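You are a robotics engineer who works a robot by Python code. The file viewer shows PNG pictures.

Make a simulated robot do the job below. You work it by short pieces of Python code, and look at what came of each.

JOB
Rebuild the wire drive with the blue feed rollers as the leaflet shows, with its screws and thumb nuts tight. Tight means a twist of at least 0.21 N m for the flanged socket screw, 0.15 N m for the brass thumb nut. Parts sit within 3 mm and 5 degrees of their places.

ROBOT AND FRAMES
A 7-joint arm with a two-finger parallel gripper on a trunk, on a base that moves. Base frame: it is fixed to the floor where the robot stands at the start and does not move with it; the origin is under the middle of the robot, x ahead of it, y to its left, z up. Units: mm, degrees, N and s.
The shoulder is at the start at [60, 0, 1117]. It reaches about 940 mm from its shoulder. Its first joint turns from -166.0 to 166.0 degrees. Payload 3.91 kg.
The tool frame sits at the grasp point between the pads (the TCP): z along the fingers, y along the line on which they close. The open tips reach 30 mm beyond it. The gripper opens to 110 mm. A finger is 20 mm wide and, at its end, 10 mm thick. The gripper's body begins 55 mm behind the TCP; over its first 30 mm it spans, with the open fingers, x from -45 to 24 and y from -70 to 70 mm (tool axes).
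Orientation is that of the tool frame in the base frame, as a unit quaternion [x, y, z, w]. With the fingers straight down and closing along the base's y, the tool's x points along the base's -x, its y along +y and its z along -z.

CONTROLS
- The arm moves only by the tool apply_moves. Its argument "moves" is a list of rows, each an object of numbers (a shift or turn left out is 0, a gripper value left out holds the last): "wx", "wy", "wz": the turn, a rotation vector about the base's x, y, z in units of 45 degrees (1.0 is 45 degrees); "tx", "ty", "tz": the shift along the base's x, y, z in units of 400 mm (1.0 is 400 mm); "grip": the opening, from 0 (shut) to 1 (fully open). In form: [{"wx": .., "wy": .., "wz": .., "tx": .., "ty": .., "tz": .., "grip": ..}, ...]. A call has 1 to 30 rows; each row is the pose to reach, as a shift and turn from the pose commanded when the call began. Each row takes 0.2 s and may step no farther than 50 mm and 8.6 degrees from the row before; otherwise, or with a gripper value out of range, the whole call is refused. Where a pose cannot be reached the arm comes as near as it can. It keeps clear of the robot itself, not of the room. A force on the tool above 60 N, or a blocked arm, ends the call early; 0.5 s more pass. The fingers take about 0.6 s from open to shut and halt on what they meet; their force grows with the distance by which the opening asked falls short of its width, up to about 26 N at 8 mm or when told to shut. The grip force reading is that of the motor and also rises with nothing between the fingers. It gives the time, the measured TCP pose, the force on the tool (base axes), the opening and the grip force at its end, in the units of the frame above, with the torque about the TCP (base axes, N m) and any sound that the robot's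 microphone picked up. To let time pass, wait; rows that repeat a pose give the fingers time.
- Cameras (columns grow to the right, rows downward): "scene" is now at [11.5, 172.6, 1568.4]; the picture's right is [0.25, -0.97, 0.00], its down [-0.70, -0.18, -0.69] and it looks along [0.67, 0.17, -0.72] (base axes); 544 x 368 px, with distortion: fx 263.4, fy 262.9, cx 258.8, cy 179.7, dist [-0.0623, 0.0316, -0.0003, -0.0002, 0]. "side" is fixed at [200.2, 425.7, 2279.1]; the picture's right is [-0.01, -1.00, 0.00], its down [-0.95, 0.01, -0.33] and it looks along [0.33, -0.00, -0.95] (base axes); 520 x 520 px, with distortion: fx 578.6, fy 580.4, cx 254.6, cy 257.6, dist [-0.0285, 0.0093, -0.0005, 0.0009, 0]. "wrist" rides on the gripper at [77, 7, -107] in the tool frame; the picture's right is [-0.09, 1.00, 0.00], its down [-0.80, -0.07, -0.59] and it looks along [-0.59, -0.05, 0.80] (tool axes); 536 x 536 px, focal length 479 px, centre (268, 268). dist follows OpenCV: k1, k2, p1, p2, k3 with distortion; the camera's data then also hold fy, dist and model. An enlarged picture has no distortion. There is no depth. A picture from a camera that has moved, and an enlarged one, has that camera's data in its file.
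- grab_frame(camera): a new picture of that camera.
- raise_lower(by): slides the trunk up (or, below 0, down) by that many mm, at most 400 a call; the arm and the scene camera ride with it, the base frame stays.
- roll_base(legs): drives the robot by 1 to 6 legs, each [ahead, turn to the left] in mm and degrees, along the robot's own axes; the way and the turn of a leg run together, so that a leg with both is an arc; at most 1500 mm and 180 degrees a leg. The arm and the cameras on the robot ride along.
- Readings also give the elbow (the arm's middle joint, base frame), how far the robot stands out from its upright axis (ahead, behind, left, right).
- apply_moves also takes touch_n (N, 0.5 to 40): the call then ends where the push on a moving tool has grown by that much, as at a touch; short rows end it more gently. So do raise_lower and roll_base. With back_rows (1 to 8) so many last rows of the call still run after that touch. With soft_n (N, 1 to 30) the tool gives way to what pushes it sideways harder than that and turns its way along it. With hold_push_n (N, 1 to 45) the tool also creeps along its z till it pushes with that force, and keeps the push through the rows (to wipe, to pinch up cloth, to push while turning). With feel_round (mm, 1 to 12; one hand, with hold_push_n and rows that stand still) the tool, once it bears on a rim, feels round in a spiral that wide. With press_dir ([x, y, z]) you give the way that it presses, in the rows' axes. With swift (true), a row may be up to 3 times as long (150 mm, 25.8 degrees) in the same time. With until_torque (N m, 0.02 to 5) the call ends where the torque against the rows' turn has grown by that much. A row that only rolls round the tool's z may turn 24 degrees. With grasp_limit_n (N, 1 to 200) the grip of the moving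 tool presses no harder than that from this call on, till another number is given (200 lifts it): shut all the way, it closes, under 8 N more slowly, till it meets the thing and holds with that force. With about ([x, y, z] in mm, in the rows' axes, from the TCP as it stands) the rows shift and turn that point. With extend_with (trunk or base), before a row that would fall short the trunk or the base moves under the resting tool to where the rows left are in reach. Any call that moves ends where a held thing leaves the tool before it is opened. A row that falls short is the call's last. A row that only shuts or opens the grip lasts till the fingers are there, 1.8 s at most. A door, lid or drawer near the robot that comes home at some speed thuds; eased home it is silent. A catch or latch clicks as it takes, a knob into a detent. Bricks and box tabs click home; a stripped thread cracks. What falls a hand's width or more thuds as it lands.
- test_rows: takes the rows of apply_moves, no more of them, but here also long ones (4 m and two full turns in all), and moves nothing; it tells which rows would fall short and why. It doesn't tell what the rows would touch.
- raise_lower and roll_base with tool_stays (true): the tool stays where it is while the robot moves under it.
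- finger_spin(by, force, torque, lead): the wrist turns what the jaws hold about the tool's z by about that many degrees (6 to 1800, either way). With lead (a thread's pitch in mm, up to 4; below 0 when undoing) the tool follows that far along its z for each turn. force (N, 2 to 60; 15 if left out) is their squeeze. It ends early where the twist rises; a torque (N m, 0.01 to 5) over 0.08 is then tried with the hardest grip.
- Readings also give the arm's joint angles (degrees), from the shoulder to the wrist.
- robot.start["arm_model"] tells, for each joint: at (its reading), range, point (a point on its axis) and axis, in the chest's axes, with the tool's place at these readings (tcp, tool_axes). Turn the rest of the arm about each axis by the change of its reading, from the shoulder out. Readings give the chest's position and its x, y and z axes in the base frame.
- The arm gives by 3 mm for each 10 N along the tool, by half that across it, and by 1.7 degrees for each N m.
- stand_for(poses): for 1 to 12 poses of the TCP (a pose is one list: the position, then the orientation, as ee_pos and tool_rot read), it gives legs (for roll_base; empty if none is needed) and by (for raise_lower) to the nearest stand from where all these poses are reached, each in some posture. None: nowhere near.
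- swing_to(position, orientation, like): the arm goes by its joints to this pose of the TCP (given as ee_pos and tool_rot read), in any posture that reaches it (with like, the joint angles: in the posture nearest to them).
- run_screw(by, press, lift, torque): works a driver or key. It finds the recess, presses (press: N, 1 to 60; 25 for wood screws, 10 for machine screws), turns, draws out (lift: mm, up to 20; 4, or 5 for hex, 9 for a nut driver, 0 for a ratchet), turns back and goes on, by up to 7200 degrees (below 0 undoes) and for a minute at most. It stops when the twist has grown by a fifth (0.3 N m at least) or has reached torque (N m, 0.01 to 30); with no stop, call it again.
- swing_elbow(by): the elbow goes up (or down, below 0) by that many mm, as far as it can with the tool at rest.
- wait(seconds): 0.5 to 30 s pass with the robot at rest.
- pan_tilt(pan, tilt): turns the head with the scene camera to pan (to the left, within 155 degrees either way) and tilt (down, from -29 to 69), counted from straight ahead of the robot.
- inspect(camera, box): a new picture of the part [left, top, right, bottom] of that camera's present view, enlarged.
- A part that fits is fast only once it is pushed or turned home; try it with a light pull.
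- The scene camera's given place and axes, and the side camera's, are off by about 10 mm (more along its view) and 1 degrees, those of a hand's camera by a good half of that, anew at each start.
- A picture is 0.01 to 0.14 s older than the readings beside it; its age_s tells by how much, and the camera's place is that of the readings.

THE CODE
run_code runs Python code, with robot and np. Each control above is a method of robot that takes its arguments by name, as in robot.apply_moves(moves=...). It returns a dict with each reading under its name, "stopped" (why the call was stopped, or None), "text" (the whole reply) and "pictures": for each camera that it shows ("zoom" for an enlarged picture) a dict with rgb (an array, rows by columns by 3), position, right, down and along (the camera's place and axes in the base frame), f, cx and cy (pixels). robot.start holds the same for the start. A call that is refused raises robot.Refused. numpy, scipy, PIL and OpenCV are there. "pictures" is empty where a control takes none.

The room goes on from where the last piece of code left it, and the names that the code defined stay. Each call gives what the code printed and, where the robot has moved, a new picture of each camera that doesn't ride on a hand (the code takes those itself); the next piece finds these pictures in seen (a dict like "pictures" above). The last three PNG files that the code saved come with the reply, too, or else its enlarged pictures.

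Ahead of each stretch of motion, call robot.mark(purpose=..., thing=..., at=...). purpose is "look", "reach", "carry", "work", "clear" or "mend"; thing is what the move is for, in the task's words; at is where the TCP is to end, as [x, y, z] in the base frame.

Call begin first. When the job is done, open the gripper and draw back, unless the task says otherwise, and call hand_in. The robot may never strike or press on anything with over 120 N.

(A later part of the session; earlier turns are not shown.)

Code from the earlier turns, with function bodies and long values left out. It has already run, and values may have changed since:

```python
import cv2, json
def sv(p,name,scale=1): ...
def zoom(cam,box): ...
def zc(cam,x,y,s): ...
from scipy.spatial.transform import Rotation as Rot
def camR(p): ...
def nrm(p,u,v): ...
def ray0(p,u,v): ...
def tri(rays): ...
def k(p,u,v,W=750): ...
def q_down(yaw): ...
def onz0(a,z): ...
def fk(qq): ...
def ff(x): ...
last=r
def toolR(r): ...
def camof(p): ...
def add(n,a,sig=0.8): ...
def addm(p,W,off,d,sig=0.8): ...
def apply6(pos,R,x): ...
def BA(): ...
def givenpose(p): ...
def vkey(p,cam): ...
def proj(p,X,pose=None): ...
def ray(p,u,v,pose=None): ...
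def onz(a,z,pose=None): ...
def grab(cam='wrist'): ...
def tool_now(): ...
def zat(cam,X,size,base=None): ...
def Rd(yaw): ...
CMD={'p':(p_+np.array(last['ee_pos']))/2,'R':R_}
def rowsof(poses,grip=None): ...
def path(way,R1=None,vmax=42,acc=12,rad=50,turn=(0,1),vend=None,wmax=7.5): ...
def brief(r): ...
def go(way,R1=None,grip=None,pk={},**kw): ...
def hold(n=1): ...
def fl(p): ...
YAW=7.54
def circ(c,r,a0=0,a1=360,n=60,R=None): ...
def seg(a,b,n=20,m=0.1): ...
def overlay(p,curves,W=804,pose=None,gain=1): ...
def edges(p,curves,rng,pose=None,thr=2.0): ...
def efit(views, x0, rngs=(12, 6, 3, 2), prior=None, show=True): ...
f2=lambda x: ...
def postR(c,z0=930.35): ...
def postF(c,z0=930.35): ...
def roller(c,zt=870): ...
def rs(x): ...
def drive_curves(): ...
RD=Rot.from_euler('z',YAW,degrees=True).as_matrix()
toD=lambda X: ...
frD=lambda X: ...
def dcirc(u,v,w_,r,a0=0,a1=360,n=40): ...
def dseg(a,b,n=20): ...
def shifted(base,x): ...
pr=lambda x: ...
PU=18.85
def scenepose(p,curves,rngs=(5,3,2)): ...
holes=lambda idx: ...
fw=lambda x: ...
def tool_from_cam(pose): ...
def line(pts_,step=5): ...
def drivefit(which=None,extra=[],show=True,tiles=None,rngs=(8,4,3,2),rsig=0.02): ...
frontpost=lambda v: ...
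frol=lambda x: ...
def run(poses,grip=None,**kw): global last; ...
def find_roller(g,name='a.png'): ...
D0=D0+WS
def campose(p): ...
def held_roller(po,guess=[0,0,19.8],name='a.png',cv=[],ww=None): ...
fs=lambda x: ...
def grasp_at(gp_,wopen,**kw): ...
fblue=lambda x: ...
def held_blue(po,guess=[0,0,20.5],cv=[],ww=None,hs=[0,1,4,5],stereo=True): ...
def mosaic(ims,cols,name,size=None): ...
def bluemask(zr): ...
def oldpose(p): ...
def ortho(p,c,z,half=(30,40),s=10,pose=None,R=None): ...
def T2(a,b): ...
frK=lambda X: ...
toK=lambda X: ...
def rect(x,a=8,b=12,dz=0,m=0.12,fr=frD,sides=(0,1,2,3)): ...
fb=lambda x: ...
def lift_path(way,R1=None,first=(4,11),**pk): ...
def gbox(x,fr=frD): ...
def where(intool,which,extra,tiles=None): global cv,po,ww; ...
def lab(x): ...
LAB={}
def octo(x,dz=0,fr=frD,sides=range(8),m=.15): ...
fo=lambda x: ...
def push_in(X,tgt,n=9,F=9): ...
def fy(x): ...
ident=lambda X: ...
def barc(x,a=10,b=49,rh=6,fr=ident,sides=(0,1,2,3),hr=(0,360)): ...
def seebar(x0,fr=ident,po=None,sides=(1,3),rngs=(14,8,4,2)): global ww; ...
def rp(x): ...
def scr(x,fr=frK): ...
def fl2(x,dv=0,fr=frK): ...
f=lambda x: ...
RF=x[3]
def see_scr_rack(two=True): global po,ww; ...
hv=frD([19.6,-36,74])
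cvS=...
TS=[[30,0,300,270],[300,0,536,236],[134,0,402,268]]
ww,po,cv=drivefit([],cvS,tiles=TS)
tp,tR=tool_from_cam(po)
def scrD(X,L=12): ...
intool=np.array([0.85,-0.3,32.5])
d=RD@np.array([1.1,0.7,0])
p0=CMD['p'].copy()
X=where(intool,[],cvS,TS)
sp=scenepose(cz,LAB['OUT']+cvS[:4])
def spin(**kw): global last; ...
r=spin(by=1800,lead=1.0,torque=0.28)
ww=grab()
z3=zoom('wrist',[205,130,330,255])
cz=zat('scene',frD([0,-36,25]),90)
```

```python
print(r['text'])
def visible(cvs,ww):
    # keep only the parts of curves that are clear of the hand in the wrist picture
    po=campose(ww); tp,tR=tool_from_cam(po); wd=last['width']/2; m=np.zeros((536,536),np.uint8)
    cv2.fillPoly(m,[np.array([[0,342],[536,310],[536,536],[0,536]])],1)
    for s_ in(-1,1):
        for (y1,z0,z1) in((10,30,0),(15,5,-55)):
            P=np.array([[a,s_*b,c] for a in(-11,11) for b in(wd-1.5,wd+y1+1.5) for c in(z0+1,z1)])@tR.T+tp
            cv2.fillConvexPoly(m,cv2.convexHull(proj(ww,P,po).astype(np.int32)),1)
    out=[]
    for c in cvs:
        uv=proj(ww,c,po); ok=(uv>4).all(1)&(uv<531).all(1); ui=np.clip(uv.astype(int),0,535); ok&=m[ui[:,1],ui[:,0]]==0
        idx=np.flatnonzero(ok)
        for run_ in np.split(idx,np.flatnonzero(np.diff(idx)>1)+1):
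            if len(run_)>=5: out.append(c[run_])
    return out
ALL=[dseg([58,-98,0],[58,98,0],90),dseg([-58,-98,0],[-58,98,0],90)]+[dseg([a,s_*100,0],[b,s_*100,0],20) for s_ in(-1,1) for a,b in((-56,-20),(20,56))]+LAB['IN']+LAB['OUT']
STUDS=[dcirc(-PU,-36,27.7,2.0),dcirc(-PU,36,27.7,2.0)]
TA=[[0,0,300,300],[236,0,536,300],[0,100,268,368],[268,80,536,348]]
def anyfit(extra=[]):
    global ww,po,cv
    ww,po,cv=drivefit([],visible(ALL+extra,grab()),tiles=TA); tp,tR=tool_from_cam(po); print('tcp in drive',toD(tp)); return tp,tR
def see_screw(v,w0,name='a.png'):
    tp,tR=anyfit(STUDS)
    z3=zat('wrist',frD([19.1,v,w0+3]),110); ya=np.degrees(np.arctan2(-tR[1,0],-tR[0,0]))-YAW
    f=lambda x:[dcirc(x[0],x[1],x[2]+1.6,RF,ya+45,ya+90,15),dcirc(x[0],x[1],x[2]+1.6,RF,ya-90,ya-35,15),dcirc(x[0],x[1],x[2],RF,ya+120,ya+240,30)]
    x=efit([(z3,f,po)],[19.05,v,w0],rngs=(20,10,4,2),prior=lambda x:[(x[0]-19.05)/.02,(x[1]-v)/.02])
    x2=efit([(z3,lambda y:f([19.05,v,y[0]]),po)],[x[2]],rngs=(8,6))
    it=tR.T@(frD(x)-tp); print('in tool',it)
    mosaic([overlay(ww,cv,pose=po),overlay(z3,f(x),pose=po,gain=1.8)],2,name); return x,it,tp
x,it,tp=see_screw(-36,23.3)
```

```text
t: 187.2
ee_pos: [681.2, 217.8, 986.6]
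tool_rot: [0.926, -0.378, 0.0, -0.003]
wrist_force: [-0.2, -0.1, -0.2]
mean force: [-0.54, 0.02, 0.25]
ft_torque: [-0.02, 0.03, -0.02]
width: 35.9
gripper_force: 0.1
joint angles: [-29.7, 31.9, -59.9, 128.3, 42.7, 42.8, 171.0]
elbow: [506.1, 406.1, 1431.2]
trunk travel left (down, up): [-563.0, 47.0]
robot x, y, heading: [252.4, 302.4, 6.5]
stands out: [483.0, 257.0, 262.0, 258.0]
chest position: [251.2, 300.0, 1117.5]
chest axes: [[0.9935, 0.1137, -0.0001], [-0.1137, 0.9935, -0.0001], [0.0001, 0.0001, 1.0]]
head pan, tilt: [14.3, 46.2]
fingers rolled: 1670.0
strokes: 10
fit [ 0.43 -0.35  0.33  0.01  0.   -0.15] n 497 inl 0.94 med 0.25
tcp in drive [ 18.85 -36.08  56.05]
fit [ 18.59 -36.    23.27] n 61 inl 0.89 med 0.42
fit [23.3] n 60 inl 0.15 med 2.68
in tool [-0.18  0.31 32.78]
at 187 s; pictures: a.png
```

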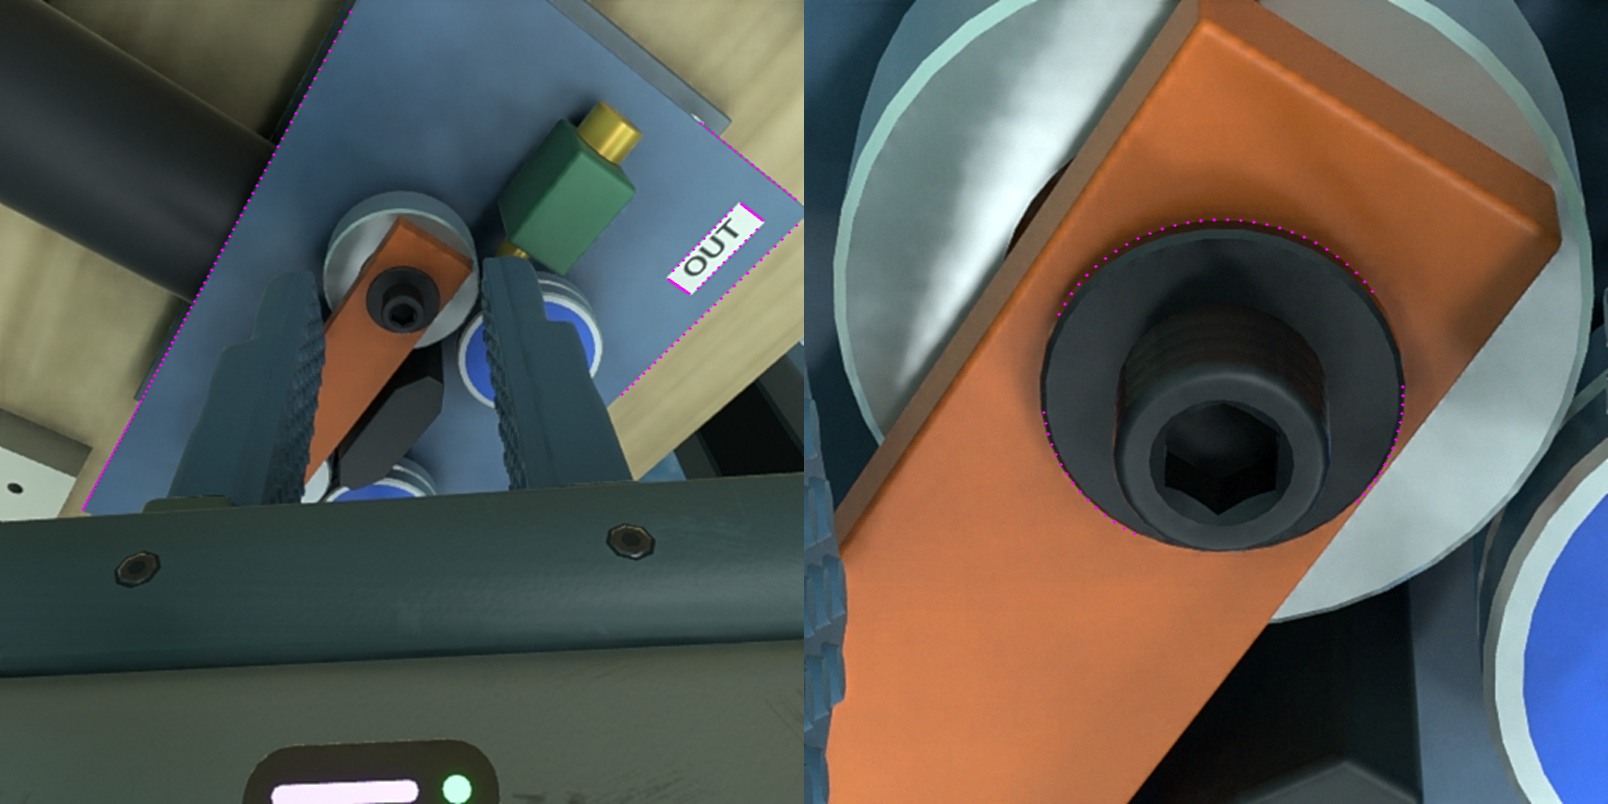

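```python
def roll(deg,step=23,dz=0,p1=None):
    n=int(np.ceil(abs(deg)/step)); p1=CMD['p']+[0,0,dz] if p1 is None else p1
    return [(CMD['p']+(p1-CMD['p'])*(i+1)/n,CMD['R']@Rot.from_euler('z',deg*(i+1)/n,degrees=True).as_matrix()) for i in range(n)]
def rowsof(poses,grip=None):
    rows=[]; prev=np.zeros(3)
    for i,(p,R) in enumerate(poses):
        t=(p-CMD['p'])/400; wv=Rot.from_matrix(R@CMD['R'].T).as_rotvec(degrees=True)
        n_=np.linalg.norm(wv)
        if n_>1 and np.linalg.norm(wv-prev)>180: wv=wv/n_*(n_-360)
        prev=wv; wv=wv/45
        d=dict(tx=t[0],ty=t[1],tz=t[2],wx=wv[0],wy=wv[1],wz=wv[2])
        g=grip[i] if isinstance(grip,list) else grip
        if g is not None: d['grip']=g/110
        rows.append({a:float(b) for a,b in d.items()})
    return rows
r=run(roll(-250),19)
x,it,tp=see_screw(-36,23.3)
```

```text
t 189.8 pos [680.1, 216.2, 988.1] F [-0.4, 0.1, -0.6] T [0.0, 0.02, -0.02] w 18.7 gf 0.1 J [18.2, 18.6, -2.2, 128.4, 1.1, 32.6, -40.6] | stop: None
    joints allow a turn about the tool's z of: [270.0, -190.0]
   cmd [680.34 217.23 987.21] cam-derived [680.5  216.93 987.5 ] rot err [-0.28 -0.26  0.35] chest z 1117.4
fit [-0.41 -1.19  1.23  0.06 -0.04 -0.08] n 484 inl 0.99 med 0.24
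tcp in drive [ 18.91 -36.8   56.71]
fit [ 19.05 -35.95  23.98] n 62 inl 0.95 med 0.33
fit [24.02] n 60 inl 0.63 med 0.5
in tool [-0.3   0.95 32.73]
at 190 s; pictures: scene, side, a.png
```

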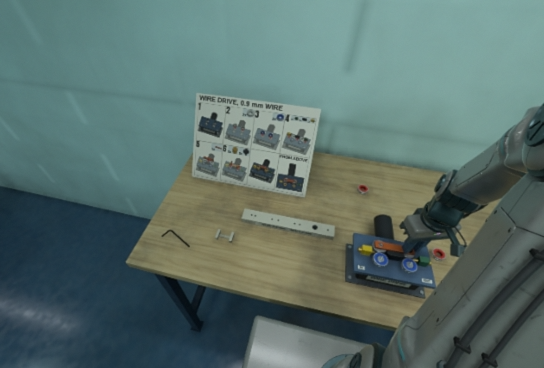

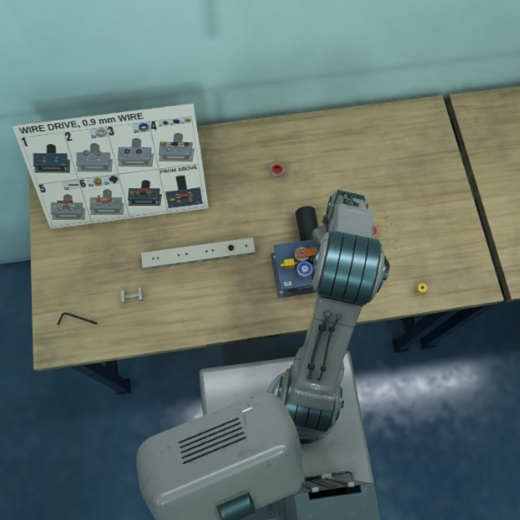

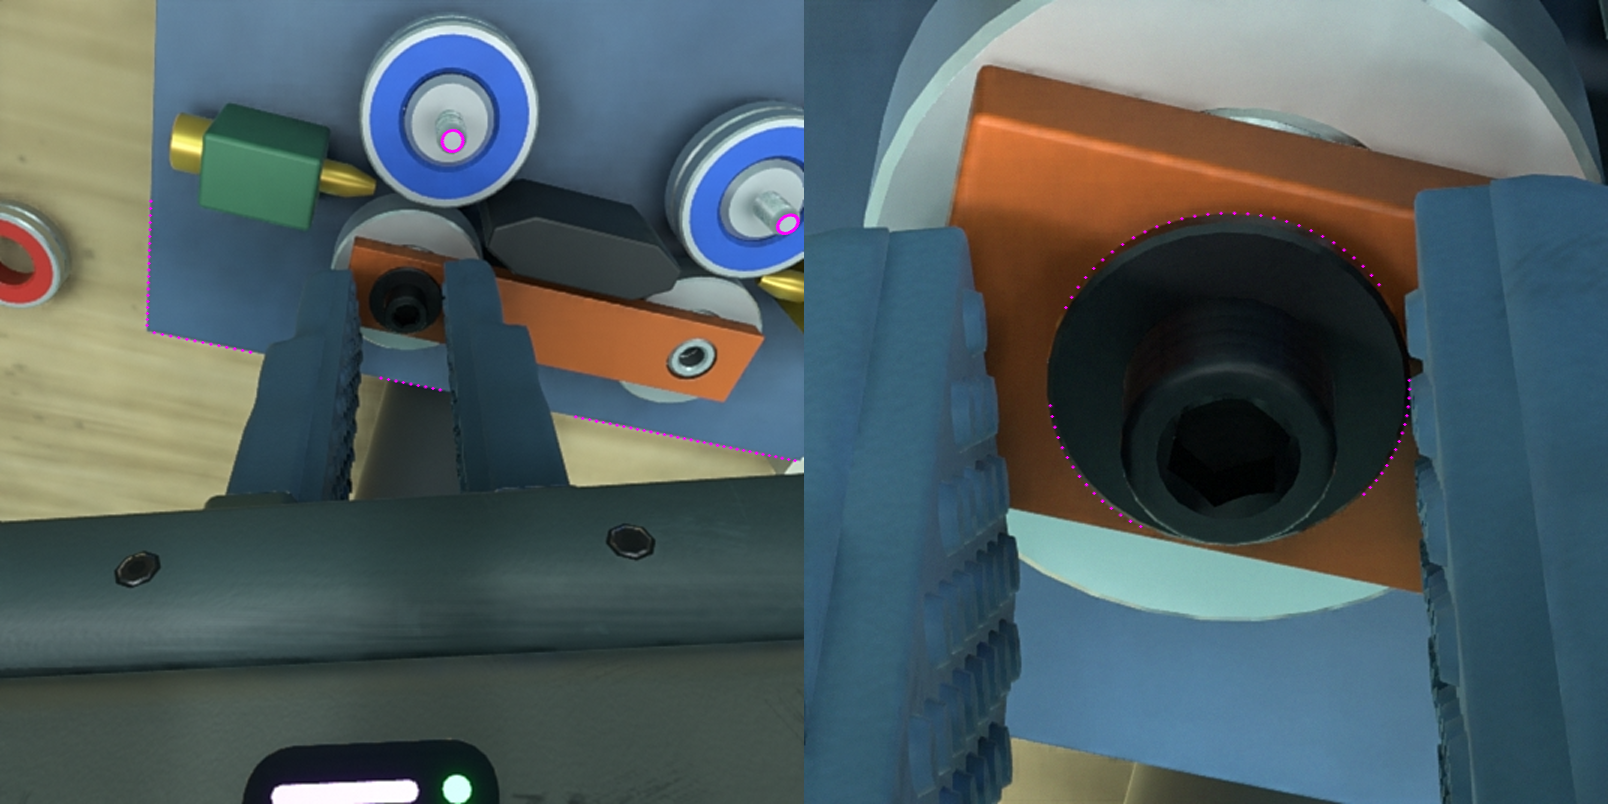

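```python
r=spin(by=900,lead=1.0,torque=0.28)
x,it,tp=see_screw(-36,22.5)
```

```text
t 212.4 pos [681.2, 218.4, 985.6] F [-1.4, 0.1, 0.7] T [-0.01, 0.03, -0.03] w 16.9 gf 0.1 J [-0.8, 20.4, -23.6, 128.3, 14.1, 33.7, 44.0] | stop: it turns too hard, or the strokes slip, at about 0.09 N m
    mean force: [-0.26, 0.09, -0.06]
    fingers rolled: 442.0
    strokes: 5
    stopped: it turns too hard, or the strokes slip, at about 0.09 N m
yaw -70.85486706609598 tilt [-0.09 -0.24] D [ 19.63 -34.8   53.74]
fit [ 0.54  0.17  1.17 -0.1   0.11  0.05] n 572 inl 0.99 med 0.25
tcp in drive [ 19.42 -35.36  55.25]
fit [ 19.21 -36.    22.6 ] n 60 inl 0.93 med 0.3
fit [22.72] n 60 inl 0.4 med 1.53
in tool [-0.44 -0.16 32.65]
at 212 s; pictures: scene, side, a.png
```

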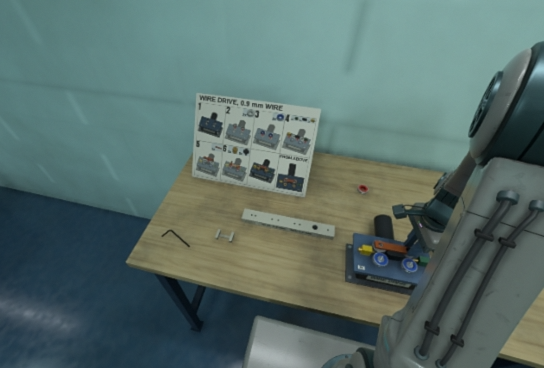

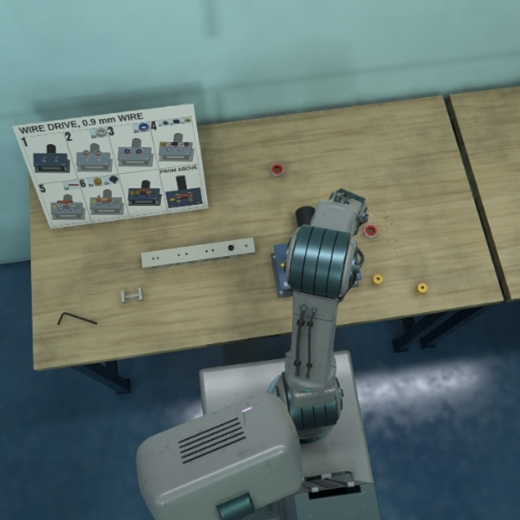

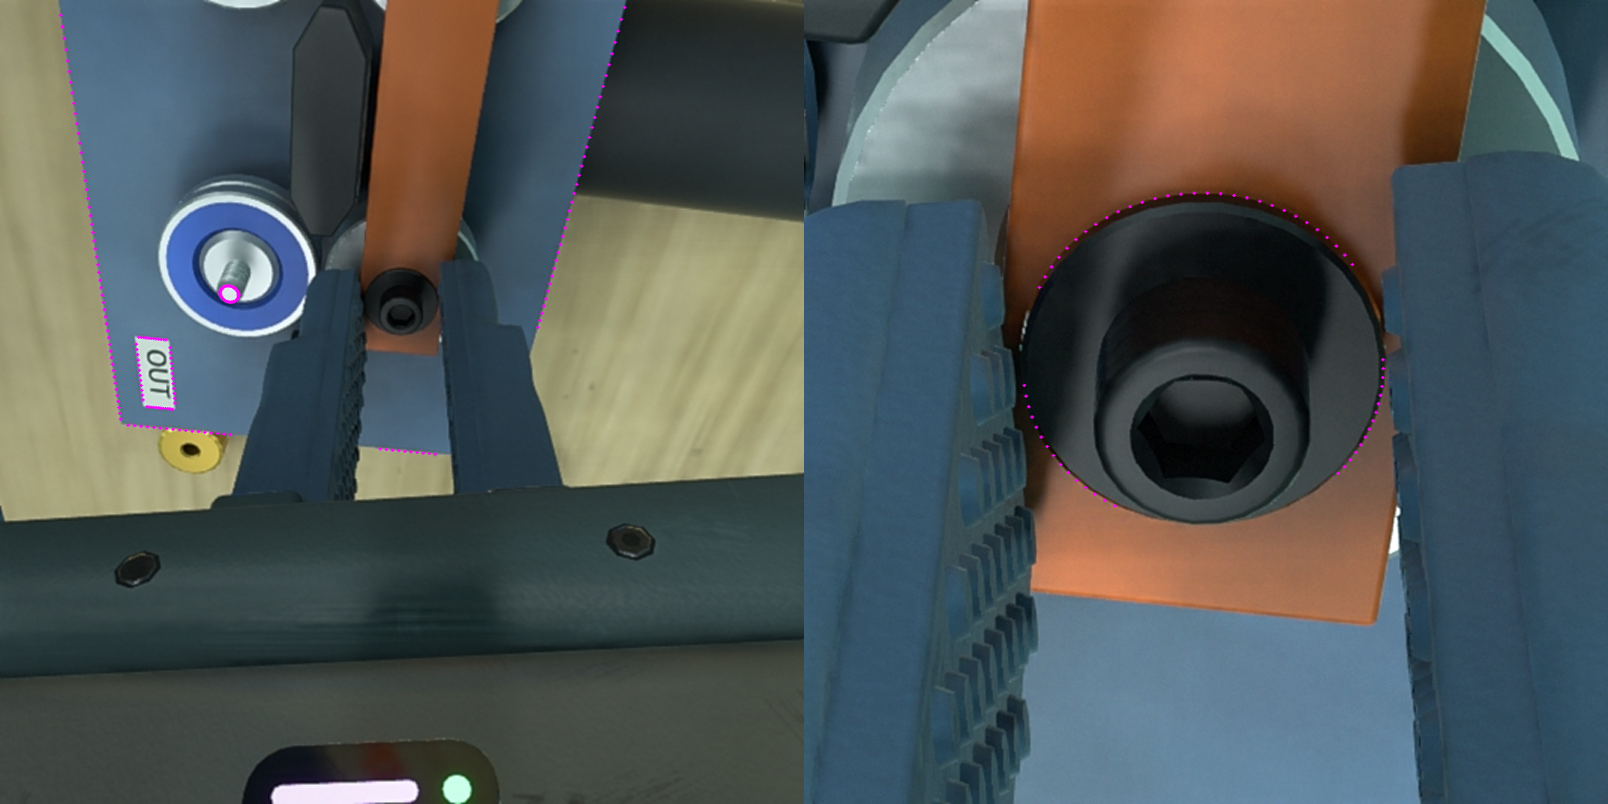

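```python
hexA=zat('wrist',frD([19.1,-36,28]),90); poA=po
p1=CMD['p']+RD@[-0.2,-0.3,-0.6]
r=run([(p1,CMD['R'])]*2,[17,0],grasp_limit_n=200)
ps=roll(24,3)
r=run(ps,0,until_torque=0.3)
print(r['ft_torque'])
hexB=zat('wrist',frD([19.1,-36,28]),90)
mosaic([overlay(hexA,[],gain=2.5),overlay(hexB,[],gain=2.5)],2,'a.png')
```

```text
t 213.2 pos [681.2, 218.4, 985.6] F [-0.4, 0.4, -0.3] T [-0.05, 0.02, 0.04] w 8.8 gf 25.6 J [-0.9, 20.4, -23.7, 128.3, 14.1, 33.7, 44.1] | stop: None
    joints allow a turn about the tool's z of: [180.0, -290.0]
   cmd [680.52 217.51 985.24] cam-derived [680.05 217.21 986.01] rot err [-0.27  0.15  0.01] chest z 1117.4
t 215.2 pos [681.2, 218.5, 985.5] F [-0.1, -0.3, 4.7] T [0.05, -0.04, 0.01] w 8.7 gf 25.9 J [-5.9, 21.3, -29.4, 128.3, 17.9, 34.2, 64.5] | stop: None
    joints allow a turn about the tool's z of: [150.0, -310.0]
   cmd [680.58 218.11 985.58] cam-derived [679.96 217.72 985.67] rot err [0. 0. 0.] chest z 1117.4
[0.05, -0.04, 0.01]
at 215 s; pictures: scene, side, a.png
```

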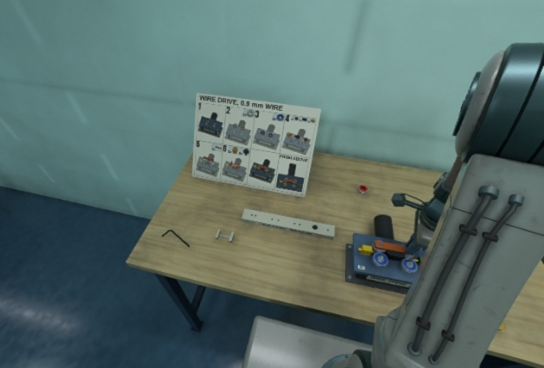

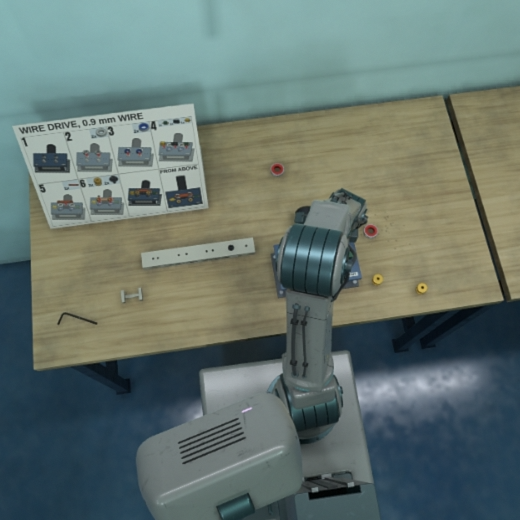

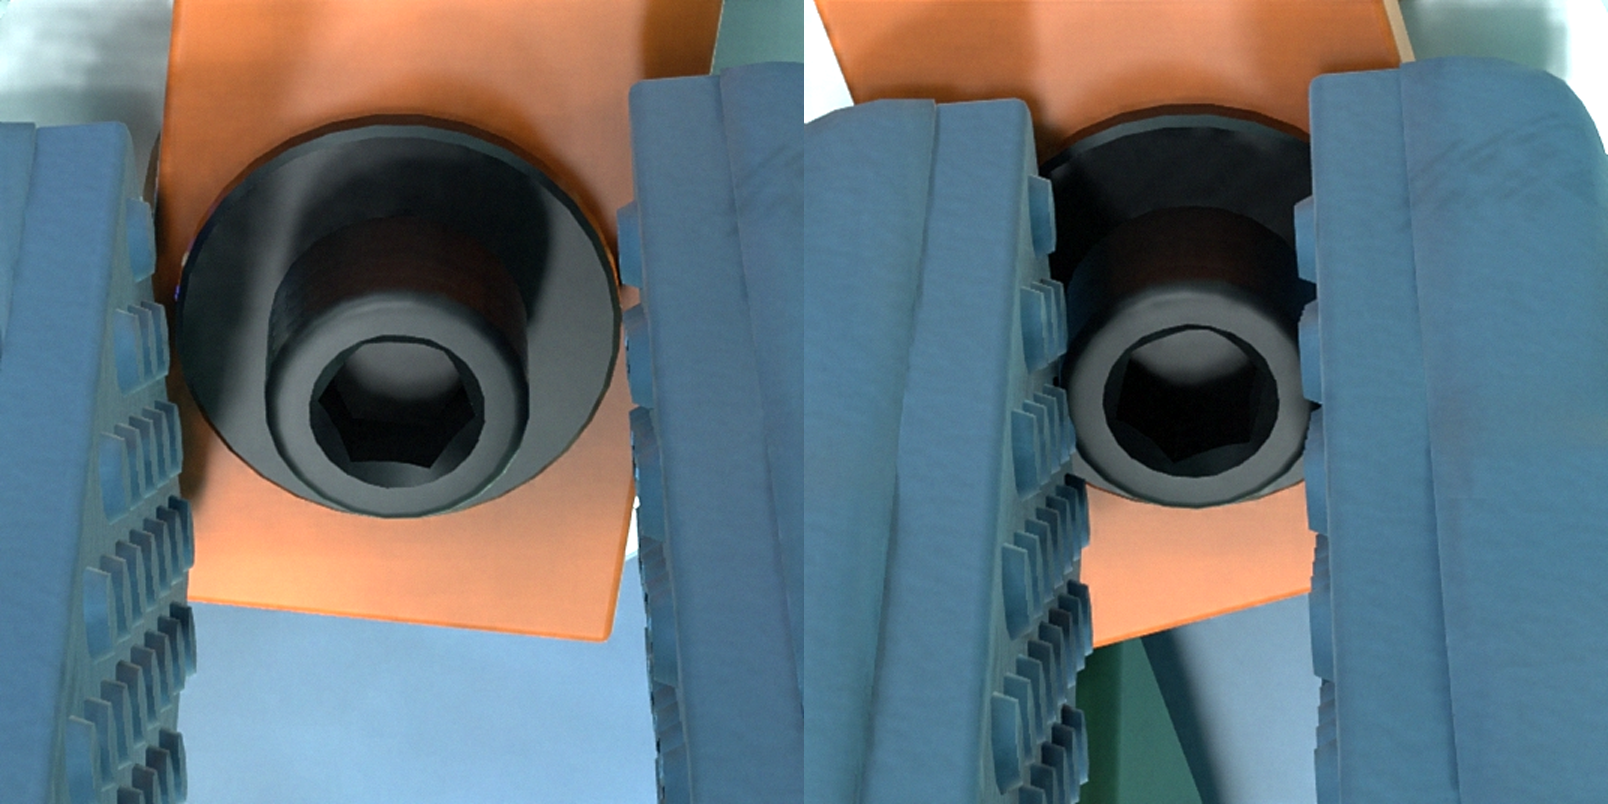

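```python
tp,tR=anyfit(STUDS); poB=po
def hexview(p,po,v,w_=29.6,gain=3):
    im=ortho(p,frD([19.05,v,0]),D0[2]+w_,half=(7,7),s=50,pose=po)
    return (255*np.clip(im/255.*gain,0,1)**0.7).astype(np.uint8)
mosaic([hexview(hexA,poA,-36),hexview(hexB,poB,-36)],2,'a.png')
```

```text
fit [ 0.73 -0.14  1.25 -0.15  0.14  0.12] n 601 inl 1.0 med 0.24
tcp in drive [ 19.45 -35.36  55.05]
at 215 s; pictures: a.png
```

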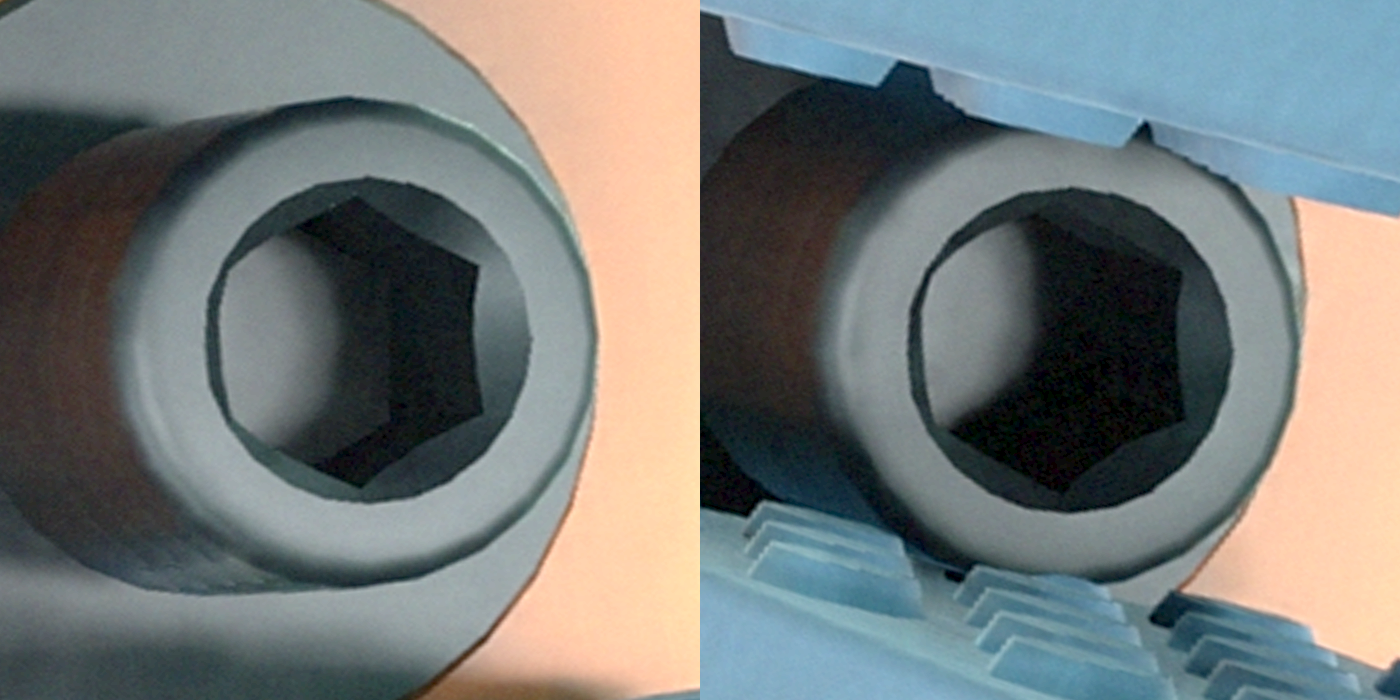

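```python
CMD['p']=tp-[0,0,1.3]; CMD['R']=Rd(np.degrees(np.arctan2(-tR[1,0],-tR[0,0])))
robot.mark(purpose='clear',thing='flanged socket screw',at=fl(CMD['p']))
r=run(hold(1),26)
pre=frK([0.3,-84.5,6+30+12])
robot.mark(purpose='reach',thing='flanged socket screw',at=fl(frK([0.3,-84.5,31])))
r=go([CMD['p']+[0,0,40],pre+[0,-8,90],pre],Rd(YAW),pk=dict(rad=32,turn=(.06,.85),wmax=8.4,vmax=30))
def see_scr_rack(z0):
    global ww,po
    ww=grab(); po=campose(ww); tp,tR=tool_from_cam(po)
    z3=zat('wrist',frK([0,-85,0]),130,ww); z4=zoom('wrist',[100,30,450,380])
    f=lambda x:fl2(np.r_[x[:3],RF])
    g=lambda x:[frK(circ([x[0],x[1]+47,x[2]],2.8,100,260,30)),frK(circ([x[0],x[1]-40,x[2]],x[3],100,260,30))]
    x=efit([(z3,f,po)],[0.4,-84.5,-1.6],rngs=(20,10,4,2))
    x=efit([(z3,f,po),(z4,g,po)],np.r_[x,3.4],rngs=(5,3,2))
    it=tR.T@(frK(x[:3])-tp); print('in tool',it); mosaic([overlay(z4,f(x)+g(x))],1,'a.png'); return it
it=see_scr_rack(0)
```

```text
t 216.3 pos [681.2, 218.6, 985.6] F [-0.2, 0.3, 0.4] T [0.02, 0.0, 0.03] w 25.8 gf 0.4 J [-6.0, 21.3, -29.5, 128.3, 17.8, 34.3, 64.7] | stop: None
    mean force: [0.22, -0.41, 0.49]
    joints allow a turn about the tool's z of: [150.0, -310.0]
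   cmd [680.57 217.25 985.86] cam-derived [680.33 218.2  986.21] rot err [-0.28  0.16 -0.13] chest z 1117.4
t 220.3 pos [715.3, 464.5, 927.6] F [-0.2, 0.4, -0.3] T [0.02, -0.05, -0.02] w 25.8 gf 0.0 J [-16.8, 31.5, -2.3, 119.8, 2.1, 28.5, 11.9] | stop: None
    joints allow a turn about the tool's z of: [210.0, -240.0]
   cmd [714.02 464.68 928.93] cam-derived [713.86 463.97 928.1 ] rot err [-0.1  -0.3   0.04] chest z 1117.4
fit [  0.43 -84.39  -1.87] n 60 inl 0.98 med 0.25
fit [  0.34 -84.39  -1.7    3.31] n 120 inl 0.94 med 0.25
in tool [-0.05  0.91 48.87]
at 220 s; pictures: scene, side, a.png
```

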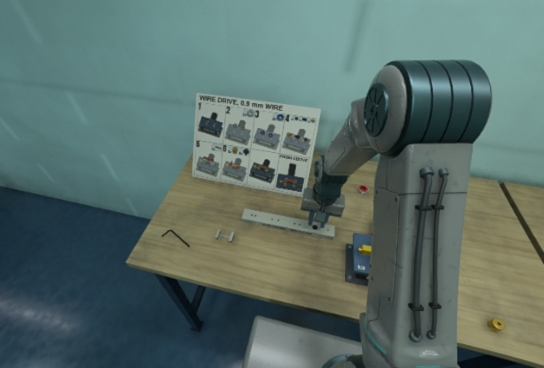

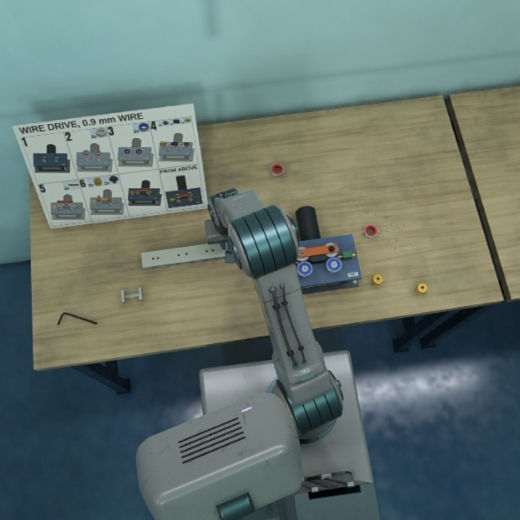

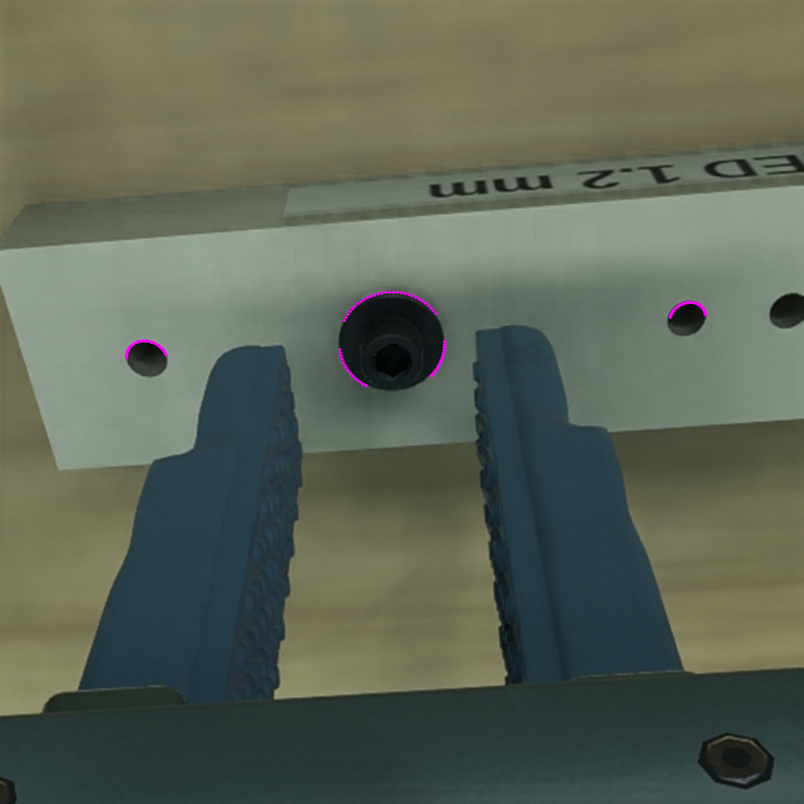

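```python
r=run(line([CMD['p']+RD@[0,0.4,-(it[2]-32.5)]],5),touch_n=4)
it=see_scr_rack(0)
if abs(it[0])<0.9 and it[2]<33.4:
    r=run(hold(1),0)
```

```text
t 221.7 pos [715.8, 464.8, 912.9] F [0.6, 0.6, -0.1] T [0.01, -0.01, 0.02] w 25.8 gf 0.0 J [-16.8, 33.6, -2.2, 119.6, 2.3, 26.6, 11.9] | stop: None
    joints allow a turn about the tool's z of: [210.0, -240.0]
   cmd [713.97 465.08 912.56] cam-derived [714.92 465.53 913.44] rot err [-0.06 -0.33 -0.04] chest z 1117.4
fit [  1.17 -84.11  -1.54] n 60 inl 0.97 med 0.28
fit [  0.98 -84.11  -1.21   3.36] n 120 inl 0.98 med 0.28
in tool [ 0.51 -0.27 33.72]
at 222 s; pictures: scene, side, a.png
```

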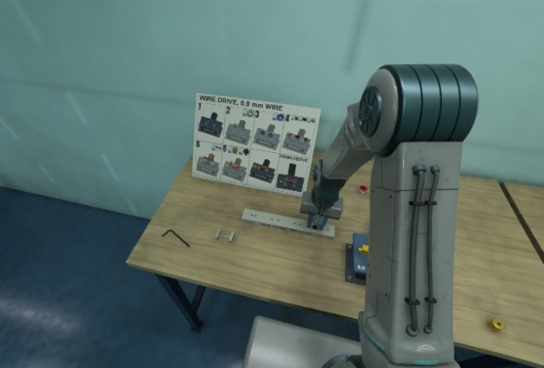

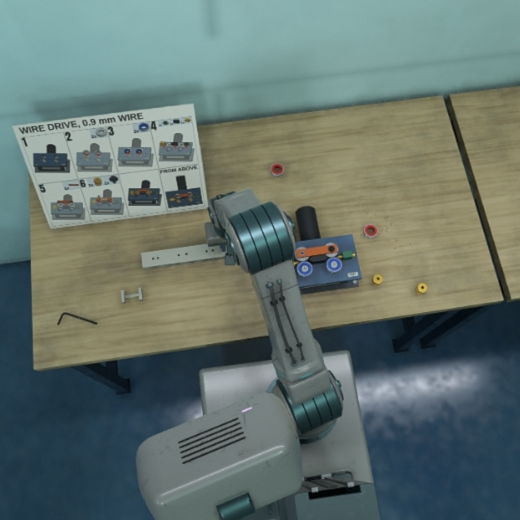

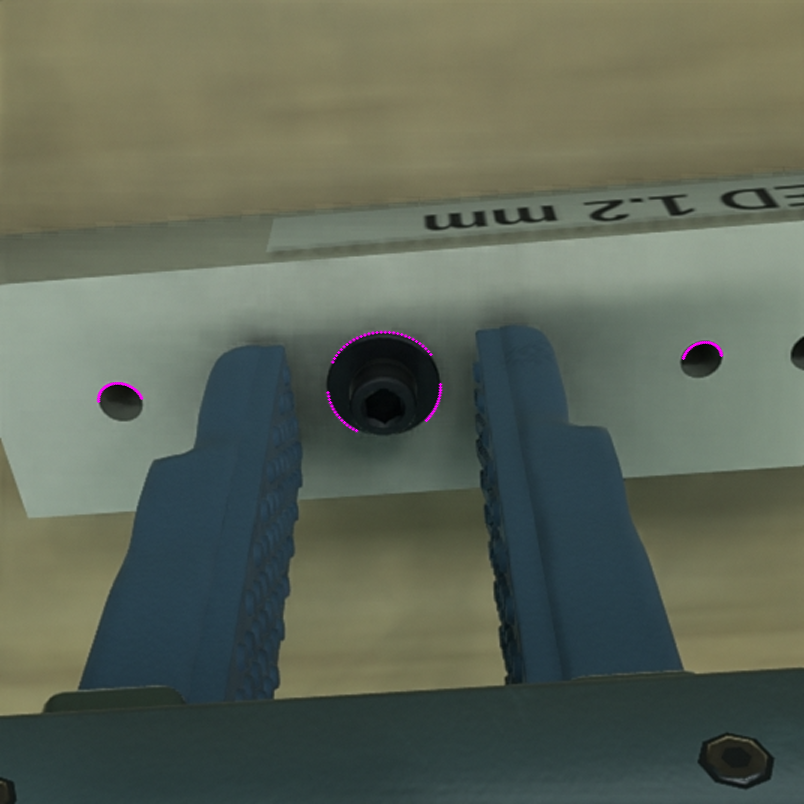

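```python
p1=CMD['p']+[0,0,-1.0]
r=run([(p1,CMD['R'])]*2,[26,0])
assert 7<r['width']<11
# height at the grip from the rack's holes
ww=grab(); po=campose(ww); tp,tR=tool_from_cam(po); z4=zoom('wrist',[100,30,450,380])
g=lambda x:[frK(circ([x[0],x[1]+47,x[2]],2.8,100,260,30)),frK(circ([x[0],x[1]-40,x[2]],3.33,100,260,30))]
x=efit([(z4,g,po)],toK(tp)-[0,0,32.7],rngs=(10,5,2)); it=tR.T@(frK(x)-tp); print('rack hole in tool',it)
robot.mark(purpose='carry',thing='flanged socket screw',at=fl(frD([19.6,36,61])))
hv=frD([19.8,36.3,73])
r=run(lift_path([CMD['p']+[0,0,112],hv+[0,0,20],hv],first=(4,10,18),rad=26))
tp,tR=anyfit(STUDS)
z3=zoom('wrist',[205,120,330,245])
X=toD(tp+tR@[it[0],-0.2,it[2]])
f=lambda x:[dcirc(x[0],x[1],X[2],RF,148,212,30),dcirc(x[0],x[1],X[2]+7.3,3.2,-120,120,40)]
z3['rgb']=np.clip(z3['rgb']*2.5,0,255)
x=efit([(z3,f,po)],X[:2],rngs=(5,3,2)); X[:2]=x; intool=tR.T@(frD(X)-tp); print(X,intool)
cz=zat('scene',frD([0,36,25]),90); sp=scenepose(cz,LAB['IN']+STUDS)
mosaic([overlay(ww,cv,pose=po),overlay(z3,f(x),pose=po),overlay(cz,scrD(X),2400,pose=sp,gain=1.5)[300:1104,800:1604]],3,'a.png')
```

```text
t 222.4 pos [714.7, 465.5, 911.2] F [0.6, 0.6, 1.1] T [0.0, -0.04, 0.0] w 8.3 gf 25.8 J [-16.8, 33.7, -2.2, 119.7, 2.3, 26.3, 12.0] | stop: None
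    joints allow a turn about the tool's z of: [210.0, -240.0]
   cmd [713.97 465.08 911.56] cam-derived [713.67 464.4  910.67] rot err [-0.13 -0.2   0.03] chest z 1117.4
fit [ -0.14 -85.27  -2.83] n 60 inl 0.9 med 0.34
rack hole in tool [ 0.17 -0.45 32.57]
t 225.5 pos [672.5, 289.2, 1003.4] F [-0.6, 0.0, -0.2] T [0.03, -0.03, -0.02] w 8.3 gf 26.2 J [2.2, 14.6, -8.0, 131.2, 3.4, 34.1, -13.8] | stop: None
    joints allow a turn about the tool's z of: [250.0, -220.0]
   cmd [ 671.51  288.34 1005.11] cam-derived [ 671.94  287.46 1004.41] rot err [-0.18 -0.24 -0.01] chest z 1117.4
fit [-0.81 -0.59  0.27  0.03 -0.07  0.03] n 438 inl 0.99 med 0.23
tcp in drive [19.38 34.98 72.67]
fit [18.95 34.92] n 62 inl 0.73 med 0.48
[18.95 34.92 40.1 ] [ 0.59  0.05 32.56]
fit [ 0.03 -0.  ] n 128 inl 1.0 med 0.2
at 226 s; pictures: scene, side, a.png
```

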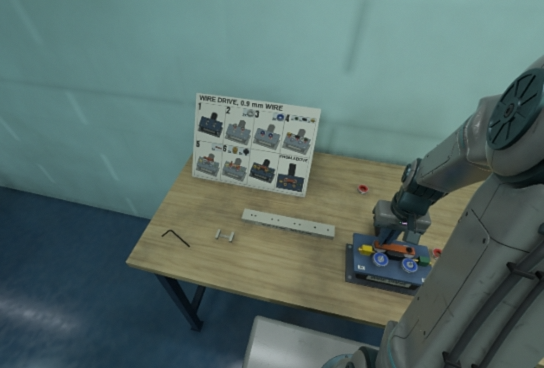

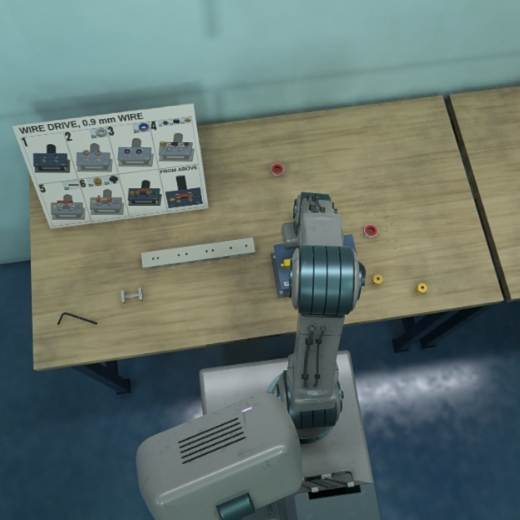

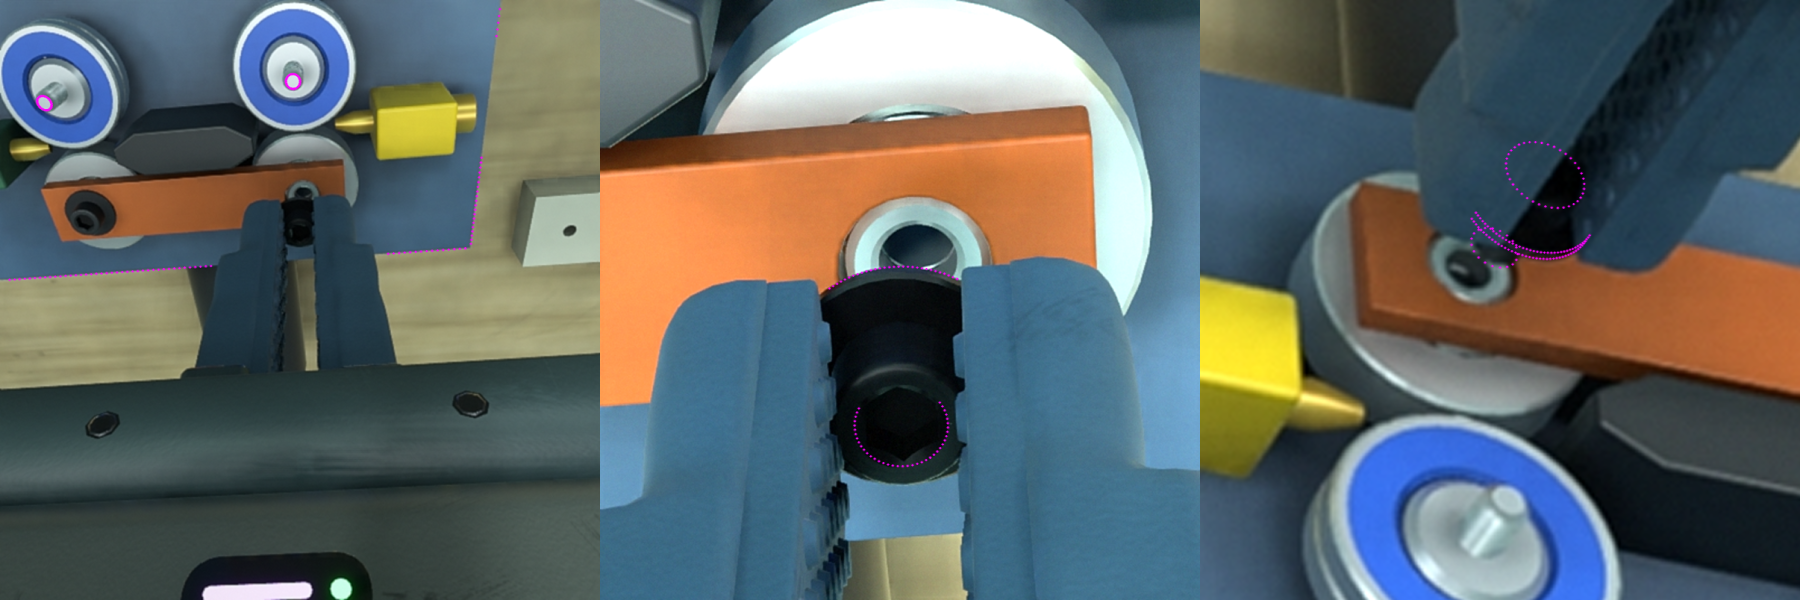

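```python
intool=np.array([0.5,-0.15,32.56])
def where2(intool,extra=STUDS):
    tp,tR=anyfit(extra); X=toD(tp+tR@intool); print('part at',X); return X
d=RD@np.array([0.0,0.6,0]); p0=CMD['p'].copy()
r=run(line([p0+d-[0,0,4]],3))
X=where2(intool)
r=push_in(X,(19.1,36),n=9,F=4)
X=where2(intool)
z3=zoom('wrist',[205,120,330,245])
mosaic([overlay(ww,cv,pose=po),overlay(z3,scrD(X),pose=po,gain=2)],2,'a.png')
```

```text
t 226.2 pos [672.4, 289.5, 1001.7] F [0.4, -0.2, 0.7] T [0.03, 0.01, 0.01] w 8.3 gf 26.0 J [2.1, 14.9, -7.9, 131.3, 3.5, 33.7, -13.7] | stop: None
    joints allow a turn about the tool's z of: [250.0, -220.0]
   cmd [ 671.43  288.93 1001.11] cam-derived [ 671.97  288.5  1000.9 ] rot err [-0.14 -0.3  -0.1 ] chest z 1117.4
fit [-0.8  -0.4   1.65  0.01 -0.    0.13] n 435 inl 1.0 med 0.23
tcp in drive [19.46 36.3  70.45]
part at [19.12 36.05 37.89]
e [-0.02 -0.05  0.  ]
t 228.4 pos [672.0, 289.5, 991.1] F [0.2, -0.8, 6.9] T [-0.02, 0.02, -0.02] w 8.3 gf 25.6 J [2.3, 16.2, -7.7, 131.7, 3.9, 31.9, -14.1] | stop: None
    mean force: [0.12, -0.28, 0.85]
    joints allow a turn about the tool's z of: [250.0, -220.0]
   cmd [671.42 288.89 990.79] cam-derived [671.57 288.71 990.48] rot err [-0.14 -0.36 -0.02] chest z 1117.4
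fit [-0.44 -0.6   2.26  0.01 -0.    0.03] n 455 inl 1.0 med 0.24
tcp in drive [19.4  36.18 60.64]
part at [19.09 35.93 28.07]
at 228 s; pictures: scene, side, a.png
```

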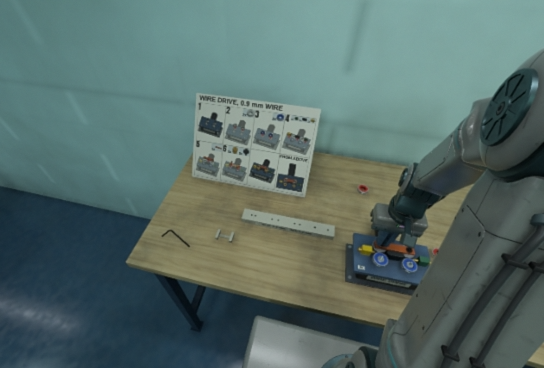

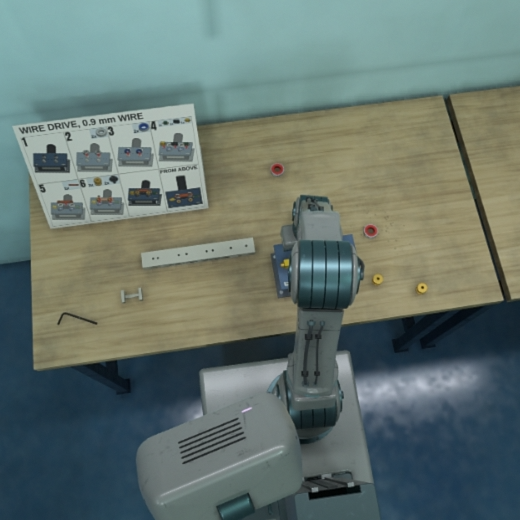

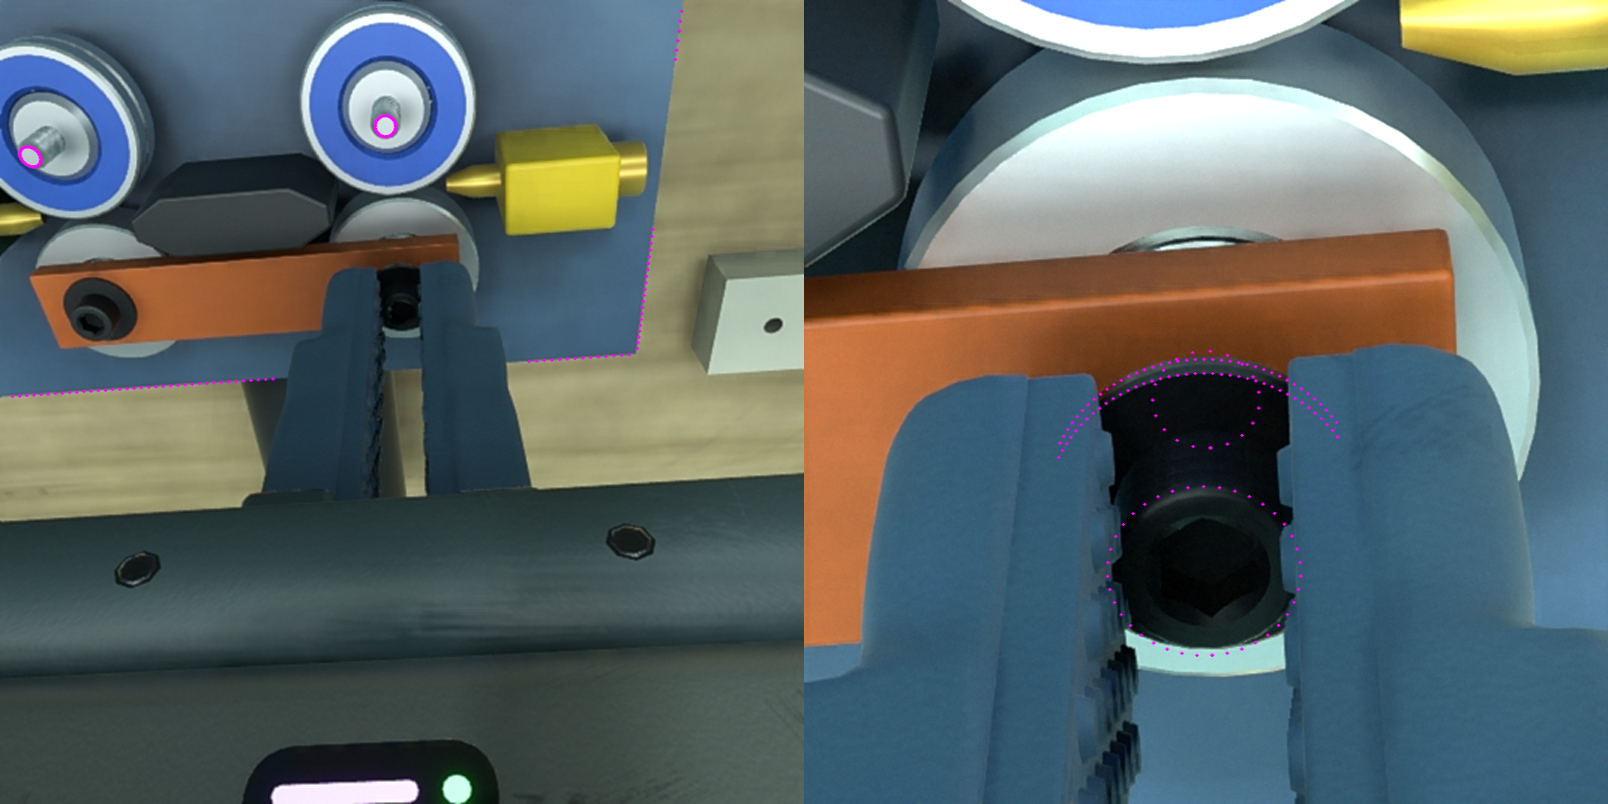

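```python
robot.mark(purpose='work',thing='flanged socket screw',at=fl(frD([19.1,36,54.8])))
r=spin(by=1500,lead=1.0)
x,it,tp=see_screw(36,24)
```

```text
t 283.0 pos [672.4, 290.4, 988.8] F [0.2, 0.1, 0.8] T [0.01, -0.01, 0.01] w 16.0 gf 0.0 J [-16.2, 18.4, -28.3, 131.9, 15.3, 32.5, 36.6] | stop: None
    mean force: [0.24, -0.08, 0.08]
    fingers rolled: 1500.0
    strokes: 10
yaw -53.87875398852327 tilt [ 0.24 -0.45] D [20.63 37.73 56.24]
fit [-0.38 -0.52  1.67 -0.06  0.23 -0.1 ] n 613 inl 0.98 med 0.25
tcp in drive [19.28 36.66 57.36]
fit [19.2  36.   25.08] n 45 inl 0.8 med 0.33
fit [25.19] n 54 inl 0.31 med 1.43
in tool [-0.3  -0.22 32.28]
at 283 s; pictures: scene, side, a.png
```

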